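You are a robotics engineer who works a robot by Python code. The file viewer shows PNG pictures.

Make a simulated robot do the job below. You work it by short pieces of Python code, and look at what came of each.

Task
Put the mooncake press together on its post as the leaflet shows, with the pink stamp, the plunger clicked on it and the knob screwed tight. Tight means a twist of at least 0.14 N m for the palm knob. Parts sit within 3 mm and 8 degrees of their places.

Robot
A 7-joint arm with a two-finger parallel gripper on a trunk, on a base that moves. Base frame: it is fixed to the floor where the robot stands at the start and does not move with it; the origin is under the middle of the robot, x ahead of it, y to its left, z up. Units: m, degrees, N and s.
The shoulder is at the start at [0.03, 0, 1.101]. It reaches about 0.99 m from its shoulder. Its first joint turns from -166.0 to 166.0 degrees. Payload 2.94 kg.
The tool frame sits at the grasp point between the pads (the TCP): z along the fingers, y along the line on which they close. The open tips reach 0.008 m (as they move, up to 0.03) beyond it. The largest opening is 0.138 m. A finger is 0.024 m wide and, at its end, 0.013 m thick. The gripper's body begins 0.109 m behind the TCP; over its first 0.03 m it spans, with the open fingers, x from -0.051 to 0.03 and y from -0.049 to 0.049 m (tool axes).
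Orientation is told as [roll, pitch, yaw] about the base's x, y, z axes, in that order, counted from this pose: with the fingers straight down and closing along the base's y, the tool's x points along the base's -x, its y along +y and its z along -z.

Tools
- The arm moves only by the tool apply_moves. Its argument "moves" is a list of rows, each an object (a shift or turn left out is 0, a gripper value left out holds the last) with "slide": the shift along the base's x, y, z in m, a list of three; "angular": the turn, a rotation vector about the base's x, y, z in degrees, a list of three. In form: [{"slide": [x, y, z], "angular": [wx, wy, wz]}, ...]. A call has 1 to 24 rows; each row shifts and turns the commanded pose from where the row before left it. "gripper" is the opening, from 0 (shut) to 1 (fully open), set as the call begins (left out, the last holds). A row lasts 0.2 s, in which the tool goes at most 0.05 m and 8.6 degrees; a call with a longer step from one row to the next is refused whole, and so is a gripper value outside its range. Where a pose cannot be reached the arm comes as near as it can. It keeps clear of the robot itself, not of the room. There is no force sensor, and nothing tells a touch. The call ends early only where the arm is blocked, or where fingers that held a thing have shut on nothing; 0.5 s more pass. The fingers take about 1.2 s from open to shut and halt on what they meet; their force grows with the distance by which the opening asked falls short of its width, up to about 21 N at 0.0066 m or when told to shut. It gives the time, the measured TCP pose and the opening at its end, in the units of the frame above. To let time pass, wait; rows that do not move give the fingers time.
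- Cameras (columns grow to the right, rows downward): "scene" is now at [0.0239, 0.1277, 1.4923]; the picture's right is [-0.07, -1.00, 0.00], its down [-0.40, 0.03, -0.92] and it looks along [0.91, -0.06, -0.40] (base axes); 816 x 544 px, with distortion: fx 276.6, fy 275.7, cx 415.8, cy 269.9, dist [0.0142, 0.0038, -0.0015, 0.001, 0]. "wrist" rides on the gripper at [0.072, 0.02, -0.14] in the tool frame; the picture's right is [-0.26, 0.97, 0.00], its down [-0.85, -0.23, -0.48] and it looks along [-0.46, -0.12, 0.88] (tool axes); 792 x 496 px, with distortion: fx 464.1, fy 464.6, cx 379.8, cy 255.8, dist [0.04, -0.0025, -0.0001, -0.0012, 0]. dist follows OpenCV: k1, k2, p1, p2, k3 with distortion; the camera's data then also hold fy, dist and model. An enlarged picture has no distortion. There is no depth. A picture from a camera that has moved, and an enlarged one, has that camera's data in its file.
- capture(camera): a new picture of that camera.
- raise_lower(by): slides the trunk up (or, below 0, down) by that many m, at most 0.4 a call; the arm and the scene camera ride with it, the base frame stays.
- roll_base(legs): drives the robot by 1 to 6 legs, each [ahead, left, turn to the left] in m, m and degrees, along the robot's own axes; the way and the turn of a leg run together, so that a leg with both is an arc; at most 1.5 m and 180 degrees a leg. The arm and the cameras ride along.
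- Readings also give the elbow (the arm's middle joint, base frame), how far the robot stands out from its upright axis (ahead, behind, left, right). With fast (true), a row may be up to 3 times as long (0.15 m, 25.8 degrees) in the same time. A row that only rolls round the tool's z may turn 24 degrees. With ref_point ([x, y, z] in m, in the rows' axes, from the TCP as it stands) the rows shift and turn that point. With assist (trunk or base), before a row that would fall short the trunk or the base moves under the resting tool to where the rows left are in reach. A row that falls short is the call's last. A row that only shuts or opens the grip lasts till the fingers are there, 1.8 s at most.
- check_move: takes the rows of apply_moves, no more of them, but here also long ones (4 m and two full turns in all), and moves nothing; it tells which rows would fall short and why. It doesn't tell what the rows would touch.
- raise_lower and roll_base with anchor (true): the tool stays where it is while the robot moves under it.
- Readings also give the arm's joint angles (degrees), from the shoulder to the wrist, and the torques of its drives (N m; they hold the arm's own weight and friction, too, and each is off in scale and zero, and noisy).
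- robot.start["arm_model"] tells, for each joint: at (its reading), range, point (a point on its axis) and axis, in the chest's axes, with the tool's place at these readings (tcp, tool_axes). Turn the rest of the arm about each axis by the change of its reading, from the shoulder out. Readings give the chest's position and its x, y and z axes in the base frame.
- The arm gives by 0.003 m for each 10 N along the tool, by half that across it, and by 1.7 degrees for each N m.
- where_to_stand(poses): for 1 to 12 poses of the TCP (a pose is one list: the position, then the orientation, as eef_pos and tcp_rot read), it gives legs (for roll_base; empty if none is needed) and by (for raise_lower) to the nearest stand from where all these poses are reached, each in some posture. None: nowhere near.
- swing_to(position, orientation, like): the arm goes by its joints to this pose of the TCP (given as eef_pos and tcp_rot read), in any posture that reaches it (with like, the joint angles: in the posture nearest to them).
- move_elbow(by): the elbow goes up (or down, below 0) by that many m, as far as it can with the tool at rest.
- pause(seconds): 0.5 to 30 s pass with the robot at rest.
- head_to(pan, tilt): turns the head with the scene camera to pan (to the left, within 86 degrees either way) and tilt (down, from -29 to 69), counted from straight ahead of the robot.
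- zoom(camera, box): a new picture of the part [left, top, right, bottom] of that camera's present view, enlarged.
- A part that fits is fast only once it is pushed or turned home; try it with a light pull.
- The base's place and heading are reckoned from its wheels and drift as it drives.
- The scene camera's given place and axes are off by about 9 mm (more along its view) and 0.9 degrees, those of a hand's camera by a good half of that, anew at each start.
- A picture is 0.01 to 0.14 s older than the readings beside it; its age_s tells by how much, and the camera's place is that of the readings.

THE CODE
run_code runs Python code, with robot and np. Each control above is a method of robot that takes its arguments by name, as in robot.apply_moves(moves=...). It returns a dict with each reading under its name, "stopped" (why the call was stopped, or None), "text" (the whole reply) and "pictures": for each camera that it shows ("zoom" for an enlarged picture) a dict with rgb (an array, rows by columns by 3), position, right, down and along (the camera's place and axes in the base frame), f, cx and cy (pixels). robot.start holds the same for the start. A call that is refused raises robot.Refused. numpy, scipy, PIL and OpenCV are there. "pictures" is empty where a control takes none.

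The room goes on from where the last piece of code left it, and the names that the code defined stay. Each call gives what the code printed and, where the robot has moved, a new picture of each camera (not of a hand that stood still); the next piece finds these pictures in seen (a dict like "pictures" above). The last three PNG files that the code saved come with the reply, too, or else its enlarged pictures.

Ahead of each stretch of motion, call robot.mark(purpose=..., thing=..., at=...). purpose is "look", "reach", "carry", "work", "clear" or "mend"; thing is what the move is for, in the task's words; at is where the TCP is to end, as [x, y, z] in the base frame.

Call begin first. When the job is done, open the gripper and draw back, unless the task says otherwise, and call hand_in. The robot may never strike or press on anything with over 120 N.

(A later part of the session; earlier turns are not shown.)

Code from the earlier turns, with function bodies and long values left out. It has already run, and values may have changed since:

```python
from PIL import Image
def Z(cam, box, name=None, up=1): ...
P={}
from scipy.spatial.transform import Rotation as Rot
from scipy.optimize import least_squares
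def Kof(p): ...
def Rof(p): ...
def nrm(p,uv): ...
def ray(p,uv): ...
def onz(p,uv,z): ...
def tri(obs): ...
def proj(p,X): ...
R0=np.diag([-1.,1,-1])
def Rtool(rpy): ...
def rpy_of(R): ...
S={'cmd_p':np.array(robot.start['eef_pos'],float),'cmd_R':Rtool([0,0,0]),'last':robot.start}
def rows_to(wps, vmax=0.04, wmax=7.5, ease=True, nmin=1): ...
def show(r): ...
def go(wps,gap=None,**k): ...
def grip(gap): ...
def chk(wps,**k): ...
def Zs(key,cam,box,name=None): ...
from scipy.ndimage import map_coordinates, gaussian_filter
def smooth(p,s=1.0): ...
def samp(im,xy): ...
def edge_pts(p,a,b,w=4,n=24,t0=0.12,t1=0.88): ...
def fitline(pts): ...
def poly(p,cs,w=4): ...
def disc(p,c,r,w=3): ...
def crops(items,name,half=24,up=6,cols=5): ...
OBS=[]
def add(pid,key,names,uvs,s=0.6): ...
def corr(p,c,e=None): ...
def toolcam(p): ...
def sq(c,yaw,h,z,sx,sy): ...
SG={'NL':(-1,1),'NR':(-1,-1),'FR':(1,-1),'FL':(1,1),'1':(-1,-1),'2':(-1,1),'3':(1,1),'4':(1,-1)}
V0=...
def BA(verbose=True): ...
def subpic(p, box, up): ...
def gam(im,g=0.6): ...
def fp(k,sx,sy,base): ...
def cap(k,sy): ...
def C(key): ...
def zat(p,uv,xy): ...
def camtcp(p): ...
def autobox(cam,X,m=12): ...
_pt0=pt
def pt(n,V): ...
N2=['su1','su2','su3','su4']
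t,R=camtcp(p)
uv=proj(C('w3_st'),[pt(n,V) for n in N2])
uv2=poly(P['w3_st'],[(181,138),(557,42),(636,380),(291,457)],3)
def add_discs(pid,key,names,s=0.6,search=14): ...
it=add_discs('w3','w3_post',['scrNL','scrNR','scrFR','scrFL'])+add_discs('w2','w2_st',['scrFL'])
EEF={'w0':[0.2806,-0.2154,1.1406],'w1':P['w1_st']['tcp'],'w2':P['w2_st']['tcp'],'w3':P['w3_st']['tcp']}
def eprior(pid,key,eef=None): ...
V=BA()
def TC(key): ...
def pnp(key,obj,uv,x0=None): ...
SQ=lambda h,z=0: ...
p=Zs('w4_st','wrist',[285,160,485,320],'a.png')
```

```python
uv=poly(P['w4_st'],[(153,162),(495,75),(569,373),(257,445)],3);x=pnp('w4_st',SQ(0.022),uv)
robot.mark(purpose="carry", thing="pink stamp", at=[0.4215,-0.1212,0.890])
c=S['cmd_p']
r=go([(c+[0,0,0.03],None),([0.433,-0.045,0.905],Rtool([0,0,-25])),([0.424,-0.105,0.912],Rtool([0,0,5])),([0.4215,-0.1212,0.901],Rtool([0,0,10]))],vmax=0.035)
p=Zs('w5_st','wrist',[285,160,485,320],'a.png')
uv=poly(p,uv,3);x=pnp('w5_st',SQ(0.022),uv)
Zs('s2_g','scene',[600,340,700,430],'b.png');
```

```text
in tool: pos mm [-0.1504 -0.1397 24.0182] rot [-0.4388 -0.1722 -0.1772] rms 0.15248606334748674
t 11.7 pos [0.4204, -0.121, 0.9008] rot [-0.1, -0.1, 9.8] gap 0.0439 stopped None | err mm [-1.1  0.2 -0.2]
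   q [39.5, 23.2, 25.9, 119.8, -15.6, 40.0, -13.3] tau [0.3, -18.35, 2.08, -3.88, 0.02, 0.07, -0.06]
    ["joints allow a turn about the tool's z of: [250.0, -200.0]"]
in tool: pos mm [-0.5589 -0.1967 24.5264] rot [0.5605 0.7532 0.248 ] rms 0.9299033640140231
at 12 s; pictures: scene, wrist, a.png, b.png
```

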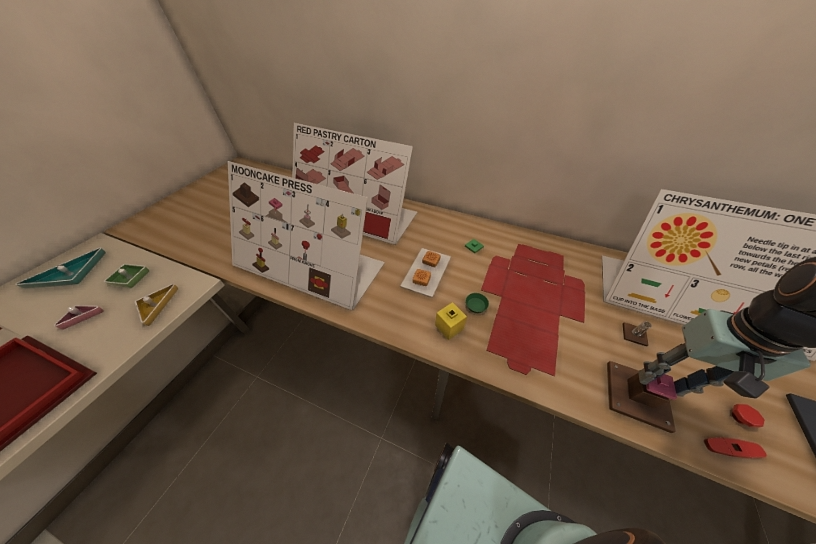

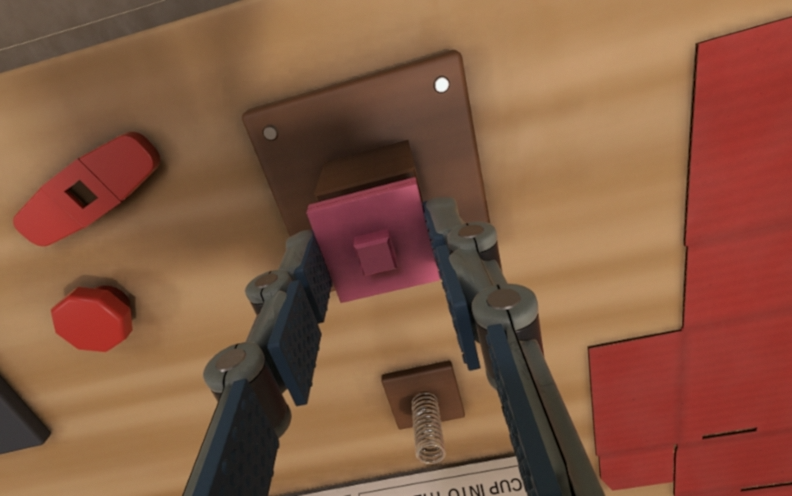

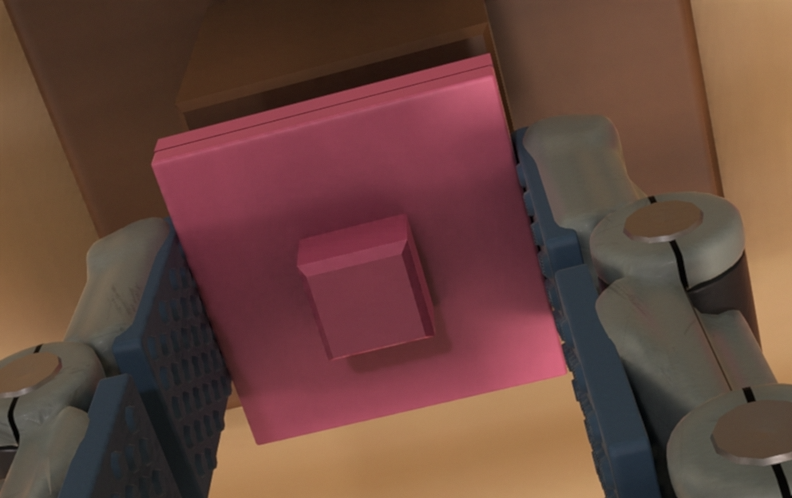

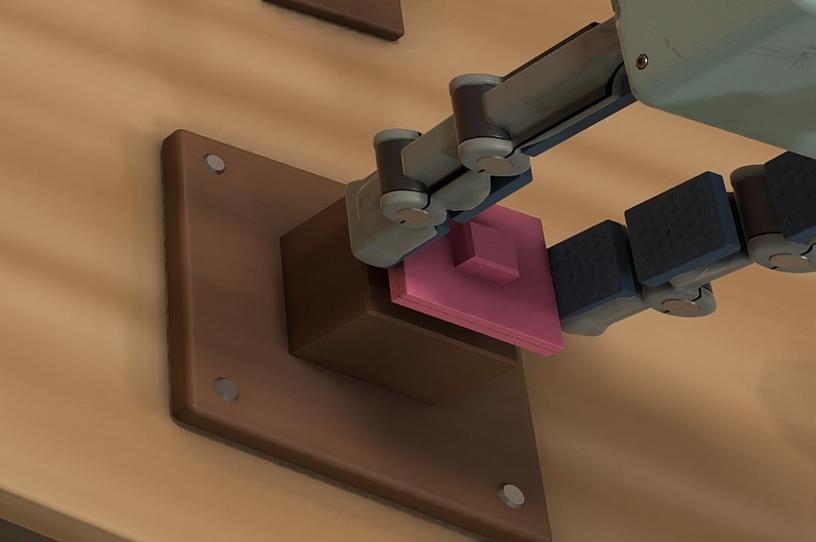

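```python
Zs('w5_post','wrist',[235,45,495,215],'a.png')
it=add_discs('w5','w5_post',['scrNL','scrNR'])
print(eprior('w5','w5_post'))
Zs('w5_bar','wrist',[0,120,190,255]);Zs('w5_knob','wrist',[30,270,160,362]);Zs('w5_spr','wrist',[360,355,490,475])
Image.fromarray(np.vstack([P['w5_bar']['rgb'],P['w5_knob']['rgb']])).save('b.png');Image.fromarray(P['w5_spr']['rgb']).save('c.png')
V=BA(False);print(V['post'],V['e_w5'],V['cw'])
def true_tcp(key):
    e=V.get('e_'+key.split('_')[0]);return camtcp(corr(P[key],np.zeros(6),e))
t,R=true_tcp('w5_post');print('tcp',t,rpy_of(R),'stamp bottom centre',t+R@np.array([-0.00015,-0.00014,0.032]))
for uv in [(398,298),(565,347),(541,219)]: print(onz(C('s2_g'),uv,t[2]-0.024))
print((onz(C('s2_g'),(402,296),t[2]-0.024)+onz(C('s2_g'),(541,219),t[2]-0.024))/2)
v=V['post'];print(proj(C('w5_st'),[sq(v[:2],v[2],0.022,0.857,*SG[k]) for k in ('NR','NL')]))
```

```text
scrNL [614.8276 122.3283] [620.9446 115.0647]
scrNR [106.814  264.2737] [115.3848 257.7421]
[-0.0004 -0.0005  0.0013]
[ 0.4211 -0.1209 10.005   0.043   0.8137  0.8617] [ 0.0004 -0.0008  0.0011 -0.0003 -0.0004 -0.0003] [ 0.0003 -0.0084 -0.0085  0.0033  0.0063  0.0007]
tcp [ 0.4212 -0.1214  0.9006] [-0.0809 -0.1446  9.9653] stamp bottom centre [ 0.4215 -0.1215  0.8686]
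[ 0.3928 -0.1019  0.8766]
[ 0.4042 -0.1475  0.8766]
[ 0.4469 -0.1398  0.8766]
[ 0.4206 -0.1214  0.8766]
[[174.1505 103.8584]
 [487.9205  21.9747]]
at 12 s; pictures: a.png, b.png, c.png
```

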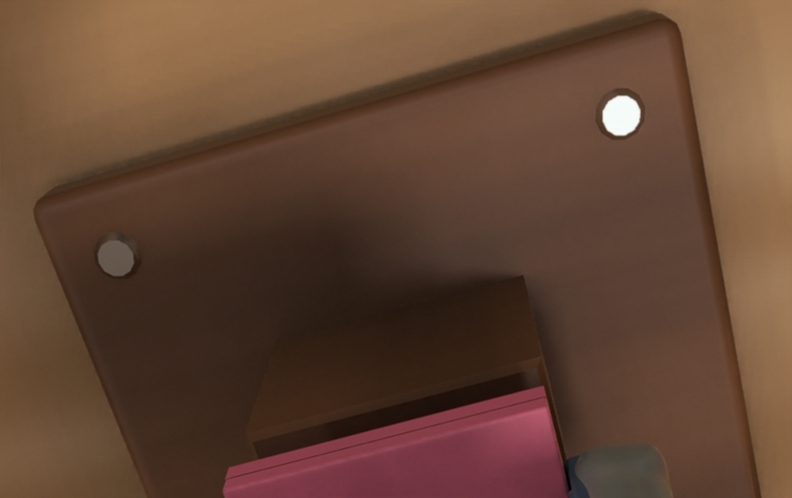

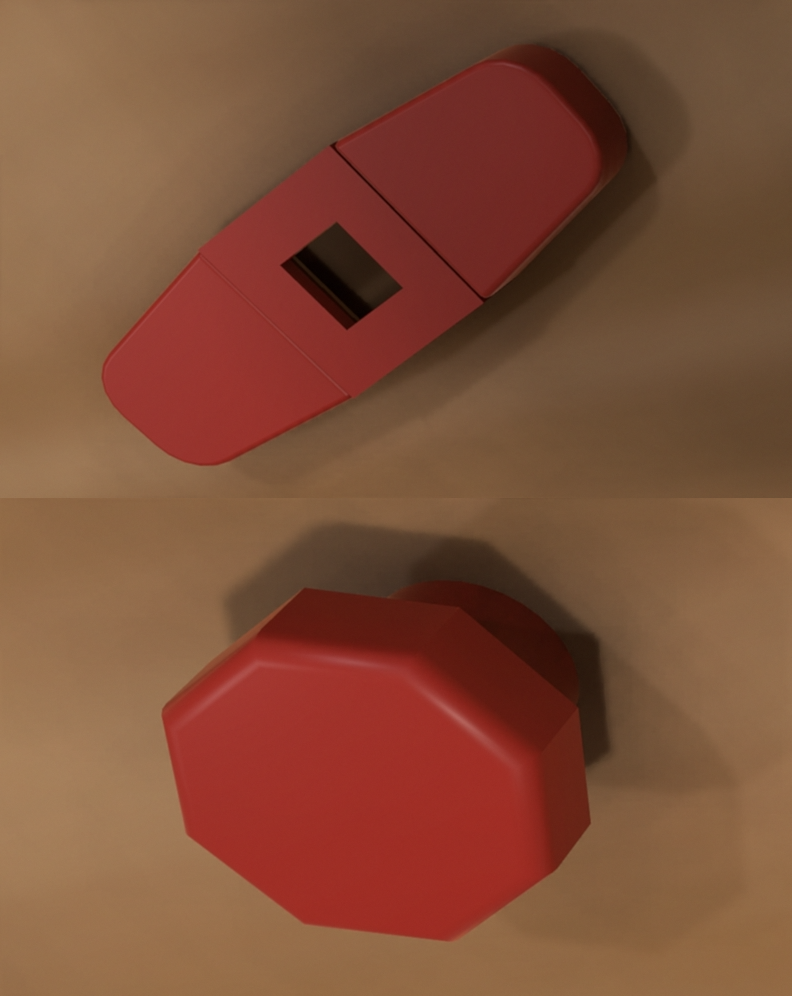

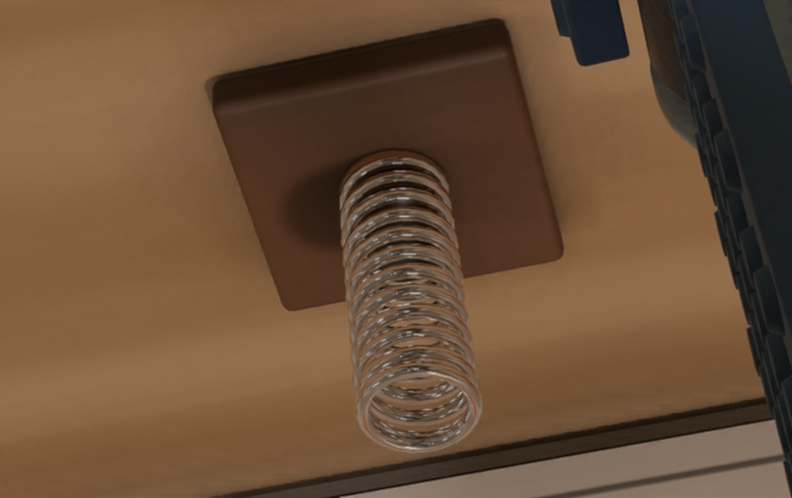

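```python
r=go([(S['cmd_p']+[-0.0001,0.0005,-0.0115],None)],vmax=0.004,ease=False)
def locate(pid,names=('scrNL','scrNR'),m=25,search=18,name=None):
    key=pid+'_post';Zs(key,'wrist',autobox('wrist',[pt(n,V) for n in names],m),name);eprior(pid,key)
    it=add_discs(pid,key,names,search=search)
    os=[o for o in OBS if o[1]==key];pr=V0['e_'+pid]
    f=lambda e:np.r_[((proj(corr(P[key],V['cw'],e),[pt(o[2],V) for o in os])-np.array([o[3] for o in os]))/0.5).ravel(),(e-pr[0])/pr[1]]
    s=least_squares(f,pr[0],x_scale='jac');V['e_'+pid]=s.x
    t,R=true_tcp(key);print('true tcp',t,rpy_of(R),'res',np.round(s.fun,1));return t,R
t,R=locate('w6')
p=Zs('w6_st','wrist',[285,160,485,320],'a.png')
Zs('s2_g','scene',[615,360,690,415],'b.png');
```

```text
t 12.6 pos [0.4221, -0.1203, 0.8893] rot [-0.1, -0.1, 9.7] gap 0.0439 stopped None | err mm [ 0.7  0.4 -0.2]
   q [38.6, 24.5, 25.2, 120.1, -16.6, 38.5, -12.2] tau [-0.21, -18.14, 1.38, -3.36, -0.08, -0.03, -0.05]
    ["joints allow a turn about the tool's z of: [250.0, -200.0]"]
scrNL [710.2343 159.4255] [710.2862 161.1945]
scrNR [ 88.9815 333.2292] [ 90.0548 335.6429]
true tcp [ 0.4213 -0.12    0.8896] [-0.113  -0.0531  9.9284] res [ 0.3  0.6 -0.4 -0.7 -0.6 -0.1  0.2  0.1  0.2 -0.7]
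at 13 s; pictures: scene, wrist, a.png, b.png
```

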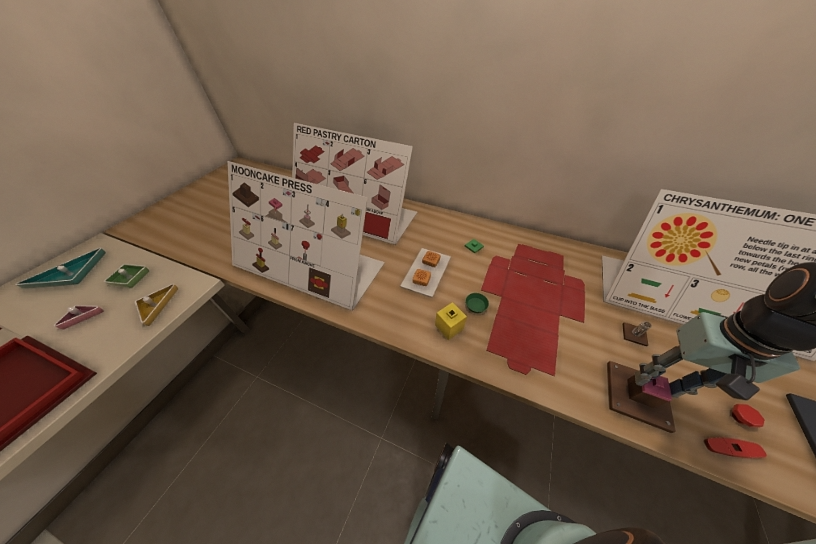

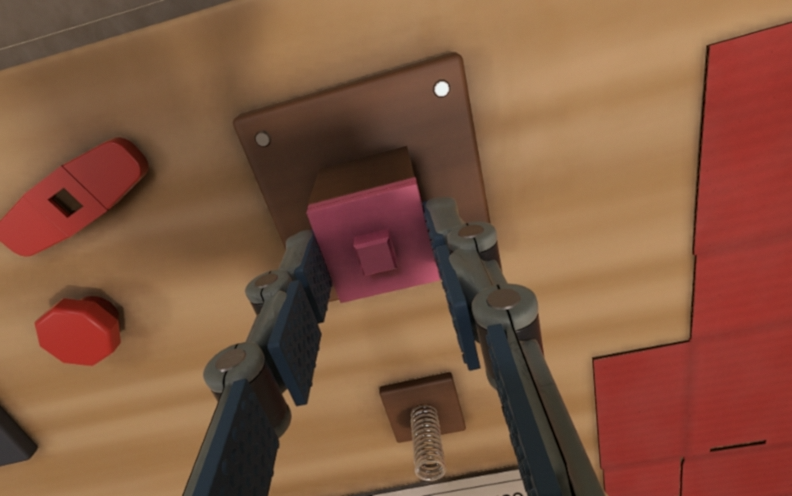

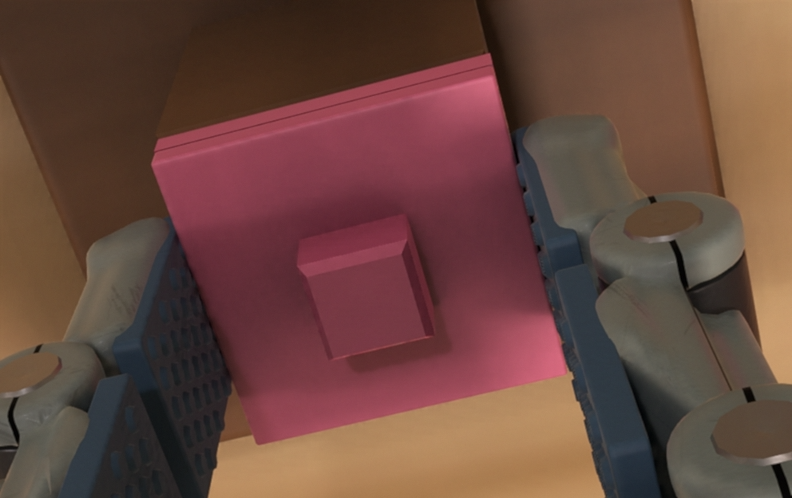

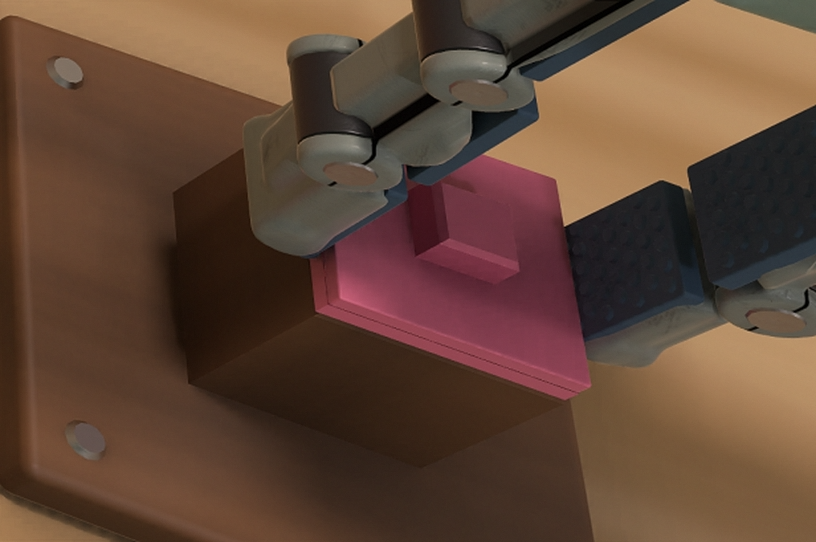

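```python
V=BA(False);print(V['post'],V['stamp']);zt=0.798
print('edge',[onz(C('w0'),uv,zt) for uv in [(0,330),(400,146),(720,3)]])
print('plunger plate', [onz(C('w0_pl'),uv,zt+0.012) for uv in [(355,408),(521,371),(472,445)]], [onz(C('w0_pl'),uv,zt) for uv in [(363,367),(527,328)]])
print('plunger s0',onz(C('s0'),(530+222/6,300+280/6),zt+0.012))
pl=onz(C('w0_pl'),(472,445),zt+0.012)
print('plunger top',zat(C('s0'),(530+244/6,300+190/6),pl))
bR=onz(C('w0_pl'),(522,150),zt+0.002);bL=onz(C('w0'),(593,344),zt+0.002);print('card bottom',bR,bL)
tL,e=tri([(C('s0'),(437,290)),(C('s2'),(661,190))]);print('card top L',tL,e)
u=(bL-bR)/np.linalg.norm(bL-bR)
def onplane(p,uv,X0,n):
    o,d=ray(p,uv);return o+d*((np.array(X0)-o)@n)/(d@n)
print('card tops',onplane(C('s0'),(554,279),bR,u),onplane(C('s2'),(661,190),bL,u),u,'plunger off edge',(pl-bR)@u)
print('gold',onz(C('s0'),(586,337),zt),'blue',onz(C('w0_pl'),(200,192),zt+0.017))
for uv in [(166,366),(310,521),(474,402)]: print('yel bottom',onz(C('s2_yel'),uv,zt))
for lean in (0,20):
  for yaw in (-90,):
    R=Rot.from_euler('x',lean,degrees=True).as_matrix()@Rtool([0,0,yaw]);print(lean,yaw,rpy_of(R),robot.where_to_stand(poses=[list(pl+[0,0,0.02])+list(rpy_of(R))])['text'])
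print(robot.where_to_stand(poses=[list(pl+[0,0,0.04])+[20,-20,0]])['text'])
```

```text
[ 0.4211 -0.1209 10.0273  0.043   0.8138  0.8618] [  0.3798  -0.0206 -38.4011   0.0219   0.8061]
edge [array([ 0.4274, -0.7459,  0.798 ]), array([ 0.3295, -0.2034,  0.798 ]), array([0.2813, 0.1063, 0.798 ])]
plunger plate [array([ 0.7853, -0.5021,  0.81  ]), array([ 0.7832, -0.4586,  0.81  ]), array([ 0.8061, -0.4793,  0.81  ])] [array([ 0.7861, -0.5025,  0.798 ]), array([ 0.7832, -0.4587,  0.798 ])]
plunger s0 [ 0.8091 -0.4825  0.81  ]
plunger top (np.float64(0.8787), np.float64(1.2))
card bottom [ 0.7213 -0.4383  0.8   ] [ 0.6495 -0.0221  0.8   ]
card top L [0.7985 0.0016 1.0608] [2.76, 2.76]
card tops [ 0.8692 -0.4128  1.0574] [0.7884 0.0018 1.0633] [-0.17    0.9854  0.    ] plunger off edge -0.05481294761300087
gold [ 0.8749 -0.5985  0.798 ] blue [ 0.6986 -0.5063  0.815 ]
yel bottom [0.3348 0.328  0.798 ]
yel bottom [0.3176 0.2798 0.798 ]
yel bottom [0.3658 0.2614 0.798 ]
0 -90 [  0.   0. -90.] legs: [[0.225, -0.45, 0.0]]
by: 0.0
20 -90 [  0.  20. -90.] legs: [[0.225, -0.45, 0.0]]
by: 0.0
legs: [[0.15, -0.375, 0.0]]
by: 0.0
at 13 s; pictures: scene, wrist
```

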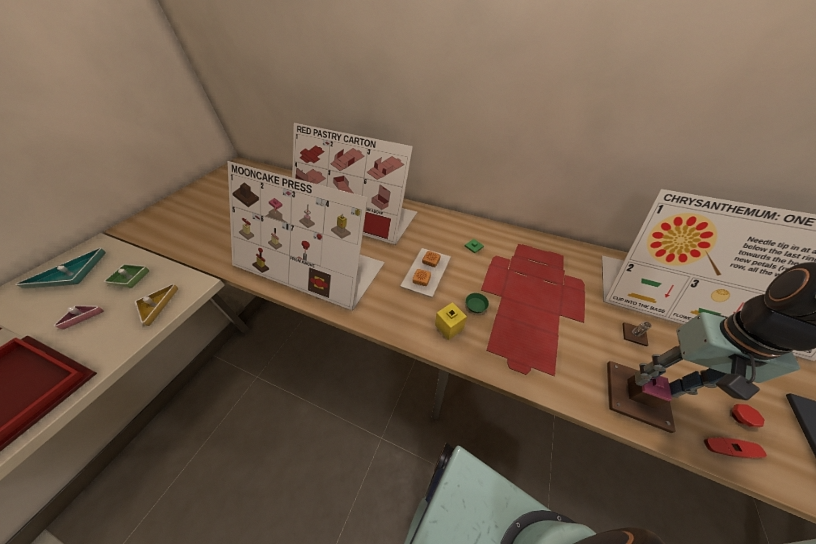

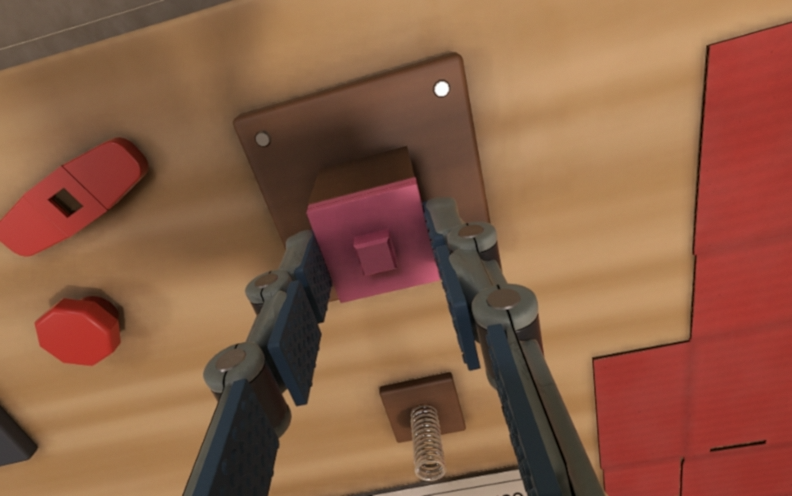

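```python
def Rt(yaw,tilt): return Rtool([0,-tilt,yaw])
print(Rt(55,25)[:,2])
def go(wps,gap=None,wait=0,post=0,**k):
    rows,p,R=rows_to(wps,**k)
    rows=[{'slide':[0,0,0]}]*wait+rows+[{'slide':[0,0,0]}]*post
    kw={} if gap is None else {'gripper':float(np.clip(gap/0.138,0,1))}
    assert len(rows)<=24,len(rows)
    r=robot.apply_moves(moves=rows,**kw)
    S['cmd_p'],S['cmd_R'],S['last']=p,R,r
    show(r); return r
c=S['cmd_p'].copy()
wps=[(c+[0,0,0.035],None),([0.50,-0.19,0.97],Rt(55,25))]
chk(wps)
robot.mark(purpose="clear", thing="pink stamp", at=[0.50,-0.19,0.97])
r=go(wps,gap=0.056,wait=1)
Zs('s2_g','scene',[615,360,690,415],'b.png');
```

```text
[ 0.2424  0.3462 -0.9063]
9 every row is in reach
t 15.3 pos [0.4992, -0.1905, 0.9697] rot [-0.3, -25.1, 55.3] gap 0.0564 stopped None | err mm [-0.8 -0.5 -0.3]
   q [71.4, 36.4, 49.1, 100.6, -2.2, 50.7, -83.0] tau [0.01, -20.59, 6.9, -3.82, 0.49, -0.08, -0.04]
    ["joints allow a turn about the tool's z of: [290.0, -130.0]"]
at 15 s; pictures: scene, wrist, b.png
```

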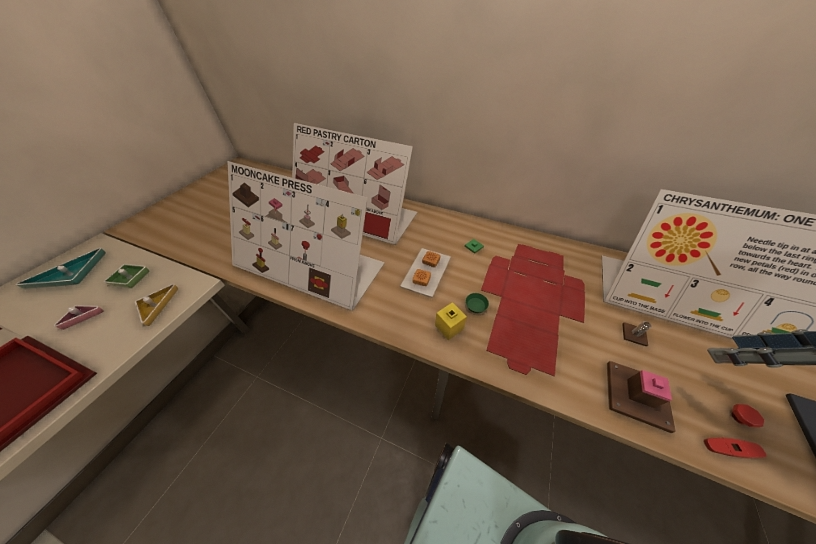

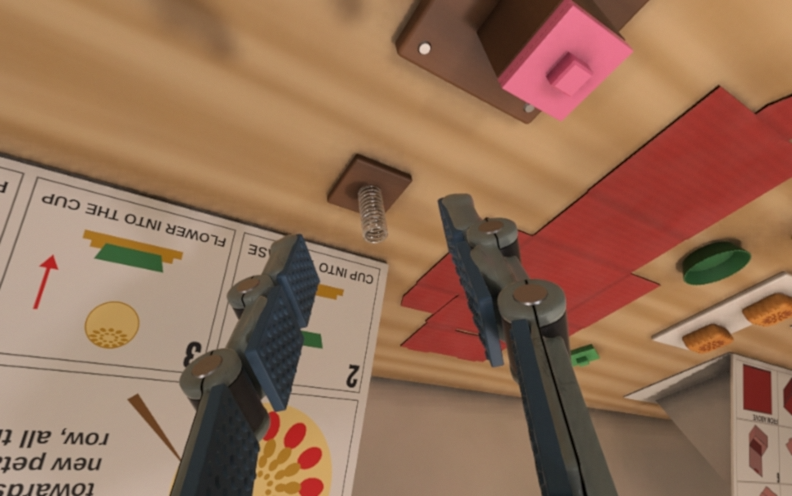

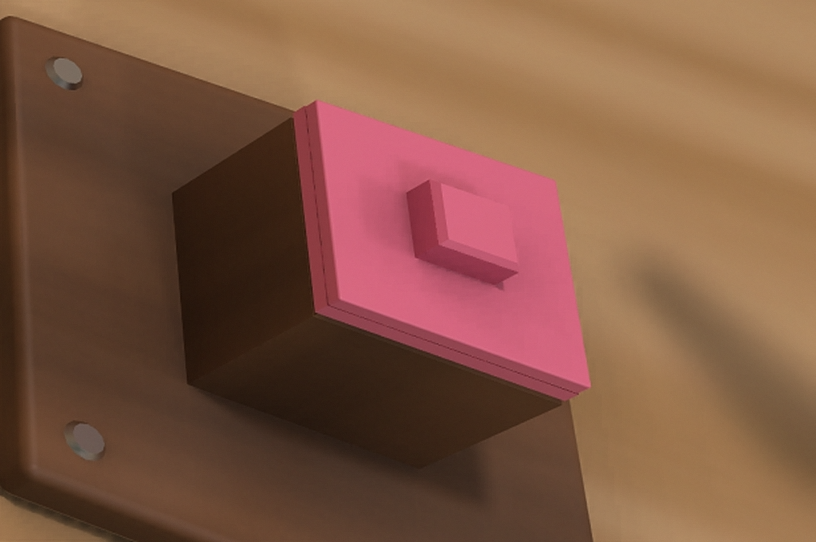

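```python
P['s2_sv']=P['s2_g']
V0['stamp3']=([0.4212,-0.1204,10,0.866],None);V['stamp3']=np.array(V0['stamp3'][0])
_pt1=pt
def pt(n,V):
    if n.startswith('sv'): v=V['stamp3'];return sq(v[:2],v[2],V['stamp'][3],v[3],*SG[n[2:]])
    return _pt1(n,V)
N3=['sv1','sv2','sv3','sv4']
Zs('w7_post','wrist',[405,0,645,130],'a.png');print(eprior('w7','w7_post'))
Zs('w7_spr','wrist',[310,148,430,250],'b.png')
it=add_discs('w7','w7_post',['scrFR'])
for pid,key in [('w7','w7_post'),('s2','s2_sv')]:
    uv=proj(C(key),[pt(n,V) for n in N3]);uv2=poly(P[key],poly(P[key],uv,6),2.5);print(uv,uv2);it+=[(P[key],u) for u in uv2];add(pid,key,N3,uv2,1.0)
crops(it,'c.png',half=18)
V=BA()
```

```text
[-0.0003 -0.0008  0.0002]
scrFR [ 66.4351 160.3191] [ 65.3519 164.7954]
[[555.6209  23.0684]
 [754.0215 174.2596]
 [519.1956 402.243 ]
 [323.8399 290.0251]] [[559.6523  20.3045]
 [758.3932 171.3962]
 [518.0964 405.3703]
 [321.8652 294.6056]]
[[589.9564 387.2327]
 [338.3442 298.7287]
 [314.8816  99.1316]
 [554.1257 179.5403]] [[590.7622 387.9262]
 [338.7382 298.7439]
 [315.5122  98.9274]
 [555.0851 179.9802]]
w0_post [-0.1 -0.2  0.2 -0.2 -0.1  0.5 -0.5  0.2 -0.  -0.2  0.   0.   0.4  0.2  0.3 -0.   0.1 -0.2]
s2_post [-0.2 -0.3 -0.1 -0.  -0.   0.  -0.  -0.1  0.2 -0.1 -0.  -0.5 -0.4  0.3  0.4 -0.5]
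s1_post [-0.2 -0.2  0.   0.2  0.   0.   0.2  0.1  0.2  0.1  0.2 -0.5 -0.2  0.5 -0.3 -0.1]
w1_st [-0.4  0.1  0.2 -0.8  0.4  0.3 -0.4  0.4]
w1_post [-0.4 -0.3  0.2  0.3  0.4 -0.1]
w3_st [ 0.4  0.3  0.1 -0.2 -1.4  0.1  0.9 -0.2]
w3_post [ 0.  -0.2  0.  -0.  -0.1  0.2 -0.2  0. ]
w2_st [ 0.2  0.  -2.3 -1.5  0.   0.9]
s2_st2 [-1.4 -1.   0.5 -0.7]
w5_post [ 0.2  0.3 -0.5 -0. ]
w6_post [ 0.1  0.1 -0.2 -0.2]
w7_post [ 0.  -1.  -1.9  2.  -1.1  4.   2.1 -0.4  1.7 -3. ]
s2_sv [ 0.2  0.6 -0.   0.4  0.   0.7  0.2  0.7]
w1_fl [-0.8 -0.6]; w1_fl [-1.7 -1.6]; w1_fl [-0.9 -4.2]; w1_fl [-1.9 -0.8]; w1_fr [-0.1  3.3]; w1_fr [ 1.  -1.5]; w1_fr [-2.4 -0.4]; w1_fl [-1.2  1. ]; w1_fr [-1.6  0.4]; w0_fl [3.2 1.8]; w0_fl [1.7 0.9]; w0_fl [0.9 1.2]; w0_fl [3.5 2. ]; w0_fr [-1.6  2.3]; w0_fr [ 0.9 -0.9]; w0_fr [ 0.1 -2.2]; w0_fr [4.  3.6]; w0_fl [ 3.  -1.6]; w0_fr [ 3.1 -1.3]; 
cw [ 0.0004 -0.0083 -0.0089  0.004   0.0053  0.0008] +- [0.0002 0.0004 0.0008 0.0012 0.0012 0.0008]
cs [ 0.0073  0.0091  0.0142 -0.0093 -0.0079 -0.0108] +- [0.0019 0.002  0.0019 0.0022 0.0025 0.002 ]
post [ 0.4211 -0.1211 10.0228  0.0431  0.8137  0.8618] +- [0.0003 0.0002 0.0655 0.0001 0.0007 0.0007]
stamp [  0.3798  -0.0206 -38.4281   0.022    0.8057] +- [0.0003 0.0003 0.0888 0.     0.0008]
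fin [0.0334 0.028 ] +- [0.0002 0.0007]
e_w0 [ 0.      0.0007 -0.0002  0.0002 -0.0003  0.0003]
e_s2 [-0.     -0.      0.     -0.     -0.     -0.0002]
e_s1 [ 0.      0.     -0.     -0.      0.      0.0002]
e_w1 [-0.0001  0.0005  0.0009  0.0001  0.0001  0.0003]
fin0 [0.0693 0.008 ] +- [0.0003 0.0007]
fs [0.0324 0.0014 0.0132 0.0137 0.0361 0.0118] +- [0.0003 0.0002 0.0003 0.0003 0.0005 0.0001]
stamp2 [  0.4377  -0.0219 -41.985 ] +- [0.0003 0.0003 0.1142]
e_w2 [-0.0007 -0.0008  0.0004 -0.      0.0003 -0.    ]
e_w3 [-0.0007 -0.0004 -0.0007 -0.0001 -0.0001 -0.0002]
e_w5 [ 0.0005 -0.0009  0.0011 -0.0004 -0.0004 -0.0002]
e_w6 [ 0.0003 -0.0005 -0.0001 -0.0001  0.0001 -0.0002]
stamp3 [ 0.4209 -0.1208  9.8478  0.866 ] +- [0.0003 0.0003 0.1634 0.0008]
e_w7 [-0.0001 -0.0002 -0.0009 -0.0002  0.0006 -0.0003]
at 15 s; pictures: a.png, b.png, c.png
```

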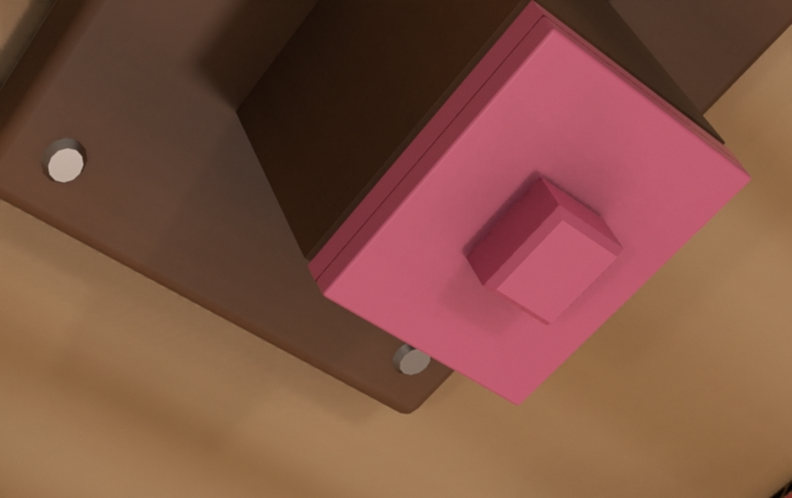

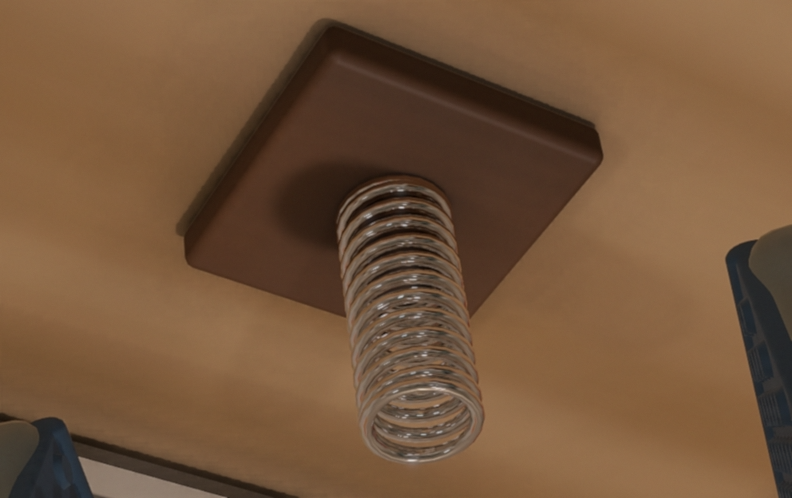

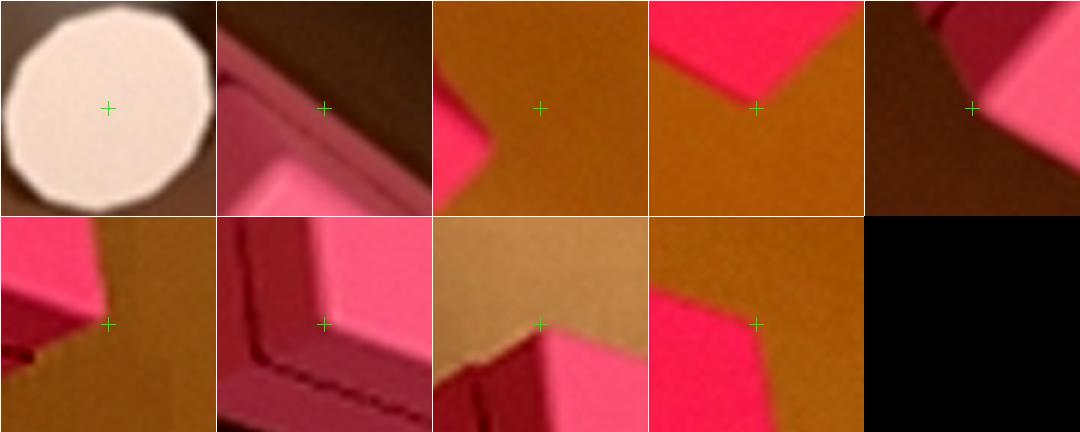

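```python
for i,o in enumerate(OBS):
    if o[1]=='w7_post' and o[2]=='sv1': OBS[i]=(o[0],o[1],o[2],np.array([553.5,27.]),1.0)
    if o[1]=='w7_post' and o[2]=='sv2': OBS[i]=(o[0],o[1],o[2],np.array([751.7,178.]),1.0)
V=BA(False);print(V['post'],V['stamp3'],V['cw'])
print('spr top',tri([(C('w0_spr'),(438,376)),(C('s2_spr'),(524,203)),(C('w5_spr'),(419,411)),(C('w7_spr'),(423,424))]))
robot.mark(purpose="reach", thing="plunger", at=[0.806,-0.479,0.855])
r=robot.roll_base(legs=[[0.12,-0.36,0]]);print(r['text'])
```

```text
[ 0.4211 -0.1208 10.033   0.043   0.8142  0.8622] [ 0.4211 -0.1205 10.0137  0.8664] [ 0.0003 -0.0083 -0.0093  0.0036  0.0063  0.0007]
spr top (array([ 0.5799, -0.1028,  0.8507]), [0.44, 0.31, 0.36, 0.09])
time_s: 19.0
eef_pos: [0.6199, -0.5483, 0.9701]
tcp_rot: [-0.3, -25.1, 55.3]
finger_gap: 0.0564
joint angles: [71.4, 36.4, 49.1, 100.7, -2.2, 50.6, -82.9]
joint torques: [-0.01, -21.14, 6.06, -3.86, 0.38, -0.11, 0.06]
elbow: [0.2472, -0.5721, 1.3764]
trunk travel left (down, up): [-0.321, 0.133]
robot x, y, heading: [0.12, -0.3611, 0.1]
stands out: [0.546, 0.283, 0.29, 0.341]
chest position: [0.1187, -0.3597, 1.1002]
chest axes: [[1.0, 0.0032, 0.0002], [-0.0032, 1.0, -0.0002], [-0.0002, 0.0002, 1.0]]
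head pan, tilt: [31.7, 48.2]
at 19 s; pictures: scene, wrist
```

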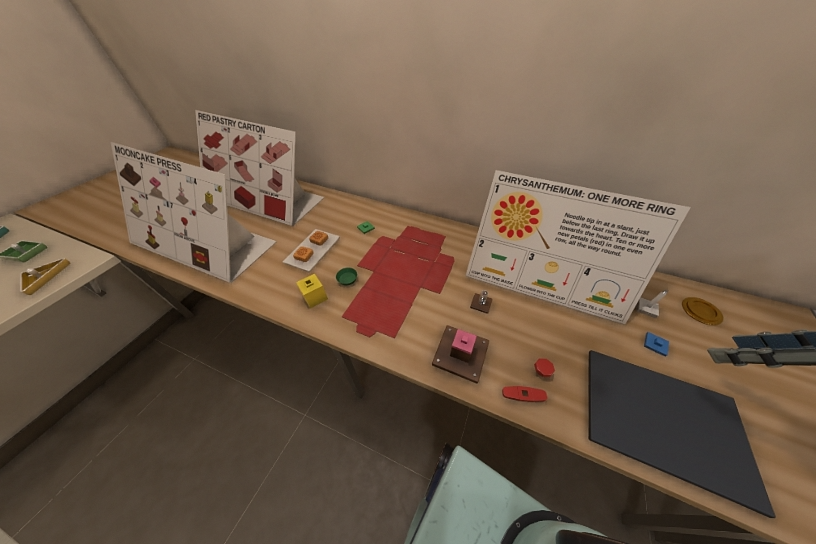

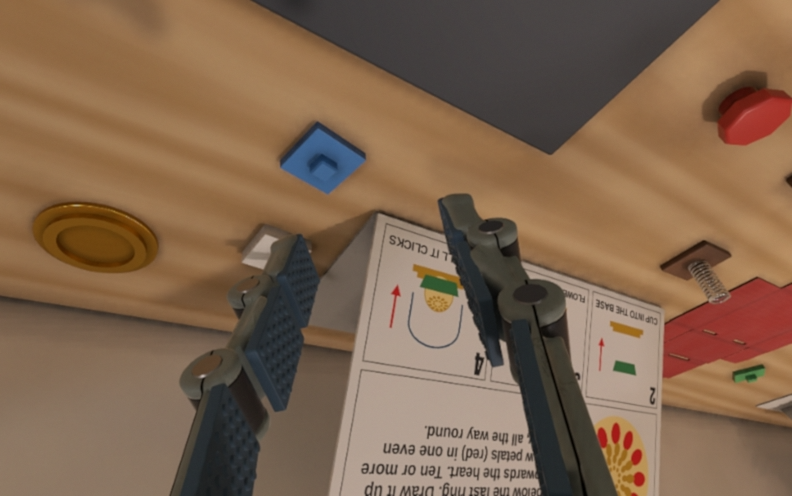

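```python
S['last']=r;P['s8']=seen['scene'];P['w8']=seen['wrist']
t,R=camtcp(P['w8']);S['cmd_p']=(t+np.array(r['eef_pos']))/2;S['cmd_R']=Rt(55,25);print(t,rpy_of(R))
Zs('s8_pl','scene',[615,278,690,328],'a.png')
Zs('s8_post','scene',[415,320,510,385],'b.png')
Zs('w8_pl','wrist',[230,195,400,300],'c.png')
print(proj(C('s8_post'),[pt(n,V) for n in ['scrNL','scrNR','scrFR','scrFL']+N3]))
print('card corner',tri([(C('s8'),(625,324)),(C('w8'),(377,212))]))
Zs('s8_yel','scene',[280,268,345,312]);
```

```text
[ 0.619  -0.5487  0.9691] [ -0.2505 -25.0734  55.3552]
[[211.0115 332.0012]
 [512.546  451.225 ]
 [587.8516 178.8775]
 [306.6845  77.2046]
 [485.3844 269.2325]
 [324.064  208.5182]
 [372.5807  72.0176]
 [527.8814 127.7104]]
card corner (array([ 0.7177, -0.4374,  0.802 ]), [0.67, 0.67])
at 19 s; pictures: a.png, b.png, c.png
```

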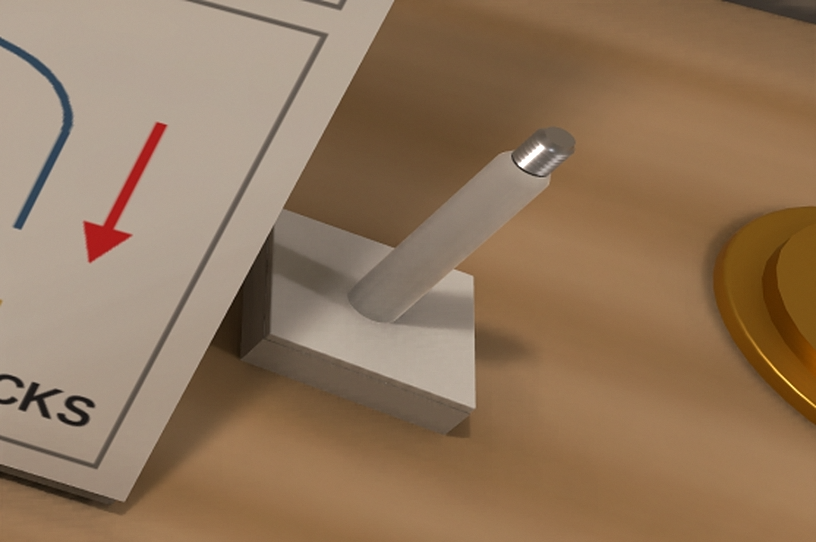

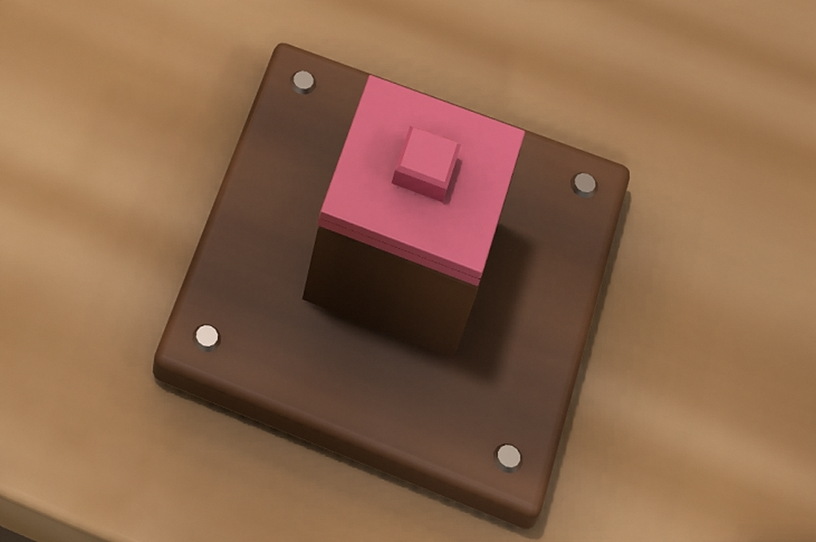

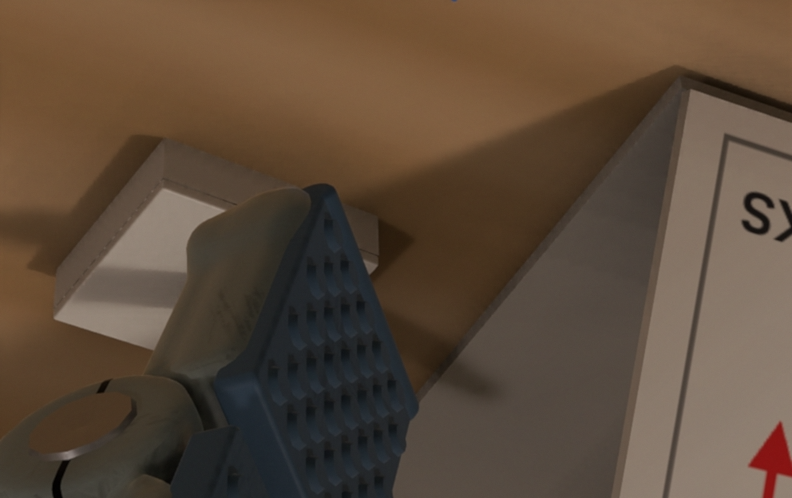

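```python
for n,(a,b) in {'NR':((475,408),(162,187)),'FR':((473,276),(53,319)),'NL':((269,336),(378,265)),'NRb':((447,434),(163,138)),'NLb':((241,357),(378,217))}.items():
    print(n,tri([(C('s8_pl'),a),(C('w8_pl'),b)]),onz(C('w8_pl'),b,0.798 if n[-1]=='b' else 0.811))
cc=tri([(C('s8_pl'),(124,501)),(C('w8_pl'),(690,90))]);print('card',cc)
pl=(onz(C('w8_pl'),(53,319),0.811)+onz(C('w8_pl'),(378,265),0.811))/2;print(pl)
pls=(onz(C('s8_pl'),(473,276),0.811)+onz(C('s8_pl'),(269,336),0.811))/2;print(pls,'shoulder',zat(C('s8_pl'),(527,168),pls),'tip',zat(C('s8_pl'),(560,138),pls))
cB=cc[0];cT=onplane(C('s8'),(690,208),cB,u);print('card top',cT)
# finger knuckle in the tool frame
for uv in [(527,295),(209,366)]: print('prox knuckle',onplane(TC('w8'),uv,[0.0132,0,0],np.array([1.,0,0])))
def hand_pts(gap):
    Q=[]
    for sy in (-1,1):
        for sx in (-1,1):
            for z,o in [(0.03,0.013),(0.012,0.018),(-0.006,0.025),(-0.022,0.03),(-0.04,0.034),(-0.06,0.034),(-0.08,0.034)]: Q.append([sx*0.014,sy*(gap/2+o),z])
    for x in np.linspace(-0.051,0.035,6):
        for y in np.linspace(-0.052,0.052,6):
            for z in np.linspace(-0.109,-0.30,10): Q.append([x,y,z])
    return np.array(Q)
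def card_clear(p,R,gap):
    X=p+hand_pts(gap)@R.T;a=(cT-cB);L=np.linalg.norm(a);a/=L;d=X-cB
    near=cB+np.clip(d@a,0,L)[:,None]*a+np.clip(d@u,0,0.42)[:,None]*u
    return np.linalg.norm(X-near,axis=1).min()
g=np.array([pl[0],pl[1],0.845])-Rt(55,25)@np.array([0,0,0.014]);print('grasp',g)
for d in (0,0.03,0.06): print(d,card_clear(g-Rt(55,25)[:,2]*d,Rt(55,25),0.03),card_clear(g+[0,0,d],Rt(55,25),0.012))
chk([(g-Rt(55,25)[:,2]*0.055,None),(g,None)])
```

```text
NR (array([ 0.7841, -0.5026,  0.81  ]), [0.08, 0.08]) [ 0.783  -0.5033  0.811 ]
FR (array([ 0.8276, -0.4998,  0.8102]), [0.06, 0.06]) [ 0.8267 -0.5002  0.811 ]
NL (array([ 0.7808, -0.459 ,  0.8101]), [0.28, 0.28]) [ 0.7802 -0.4595  0.811 ]
NRb (array([ 0.7839, -0.503 ,  0.7989]), [0.07, 0.07]) [ 0.7846 -0.5026  0.798 ]
NLb (array([ 0.7813, -0.4586,  0.7987]), [0.33, 0.33]) [ 0.7815 -0.4583  0.798 ]
card (array([ 0.7163, -0.4373,  0.8039]), [0.0, 0.0])
[ 0.8035 -0.4799  0.811 ]
[ 0.803  -0.4789  0.811 ] shoulder (np.float64(0.8683), np.float64(0.12)) tip (np.float64(0.8798), np.float64(0.04))
card top [ 0.8642 -0.4117  1.0618]
prox knuckle [ 0.0132  0.0422 -0.0481]
prox knuckle [ 0.0132 -0.0423 -0.0483]
grasp [ 0.8001 -0.4847  0.8577]
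0 0.026946103275018708 0.033542957230322454
0.03 0.03534852600365896 0.03220154100536597
0.06 0.04144815478718404 0.03204226965637158
7 every row is in reach
at 19 s; pictures: scene, wrist
```

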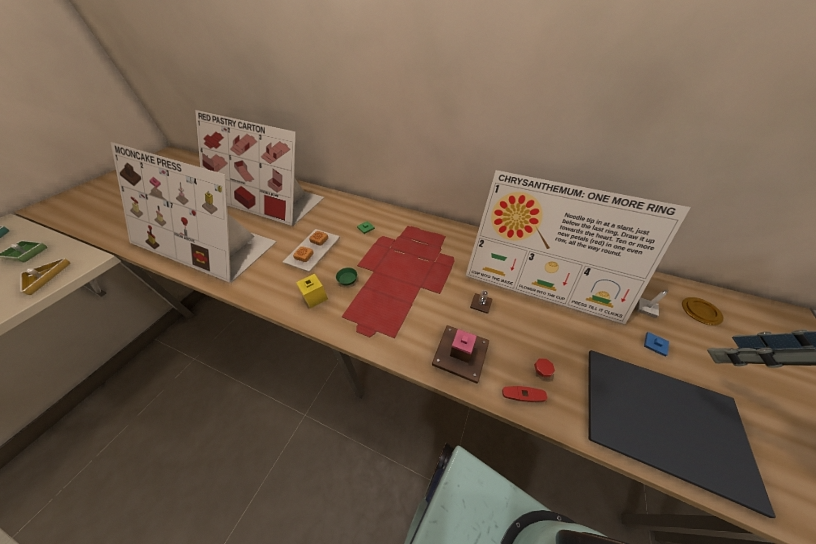

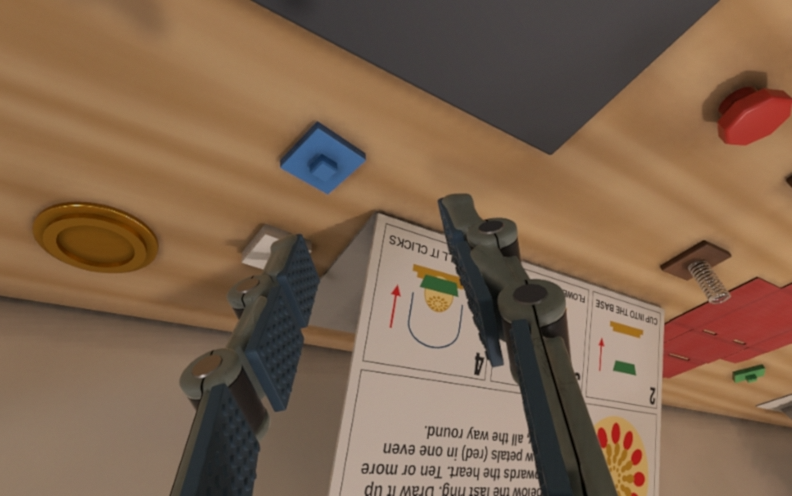

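```python
pl=np.array([0.8042,-0.4794,0.8101]);Rg=Rt(55,25)
g=np.array([pl[0],pl[1],0.836])-Rg@np.array([0,0,0.019]);print(g,card_clear(g,Rg,0.032))
robot.mark(purpose="reach", thing="plunger", at=[float(v) for v in g])
r=go([(g-Rg[:,2]*0.075+[-0.015,-0.012,0],None),(g-Rg[:,2]*0.04,None)],gap=0.032)
PLC=lambda c,yaw,z:[sq(c,yaw,0.022,z,*SG[k]) for k in '1234']
Zs('w9_pl','wrist',autobox('wrist',PLC(pl,4,0.81)+PLC(pl,4,0.798)+[[pl[0],pl[1],0.885]]),'a.png');print(eprior('w9','w9_pl'))
print(proj(C('w9_pl'),PLC(pl,4,0.8101)),proj(C('w9_pl'),[pl[0],pl[1],0.8795]))
```

```text
[ 0.7996 -0.486   0.8532] 0.02736004938742948
t 20.9 pos [0.7897, -0.4993, 0.8903] rot [-0.2, -25.1, 55.3] gap 0.0322 stopped None | err mm [-0.2   0.53  0.83]
   q [43.0, 58.4, 38.7, 69.8, -9.8, 52.4, -71.5] tau [0.02, -31.07, 6.99, -4.03, 0.37, -0.18, 0.06]
    ["joints allow a turn about the tool's z of: [280.0, -120.0]"]
[-0.0003  0.0014  0.0014]
[[370.8196  62.6177]
 [534.0863 153.429 ]
 [412.041  271.6192]
 [254.4164 202.5748]] [[432.4557 442.2583]]
at 21 s; pictures: scene, wrist, a.png
```

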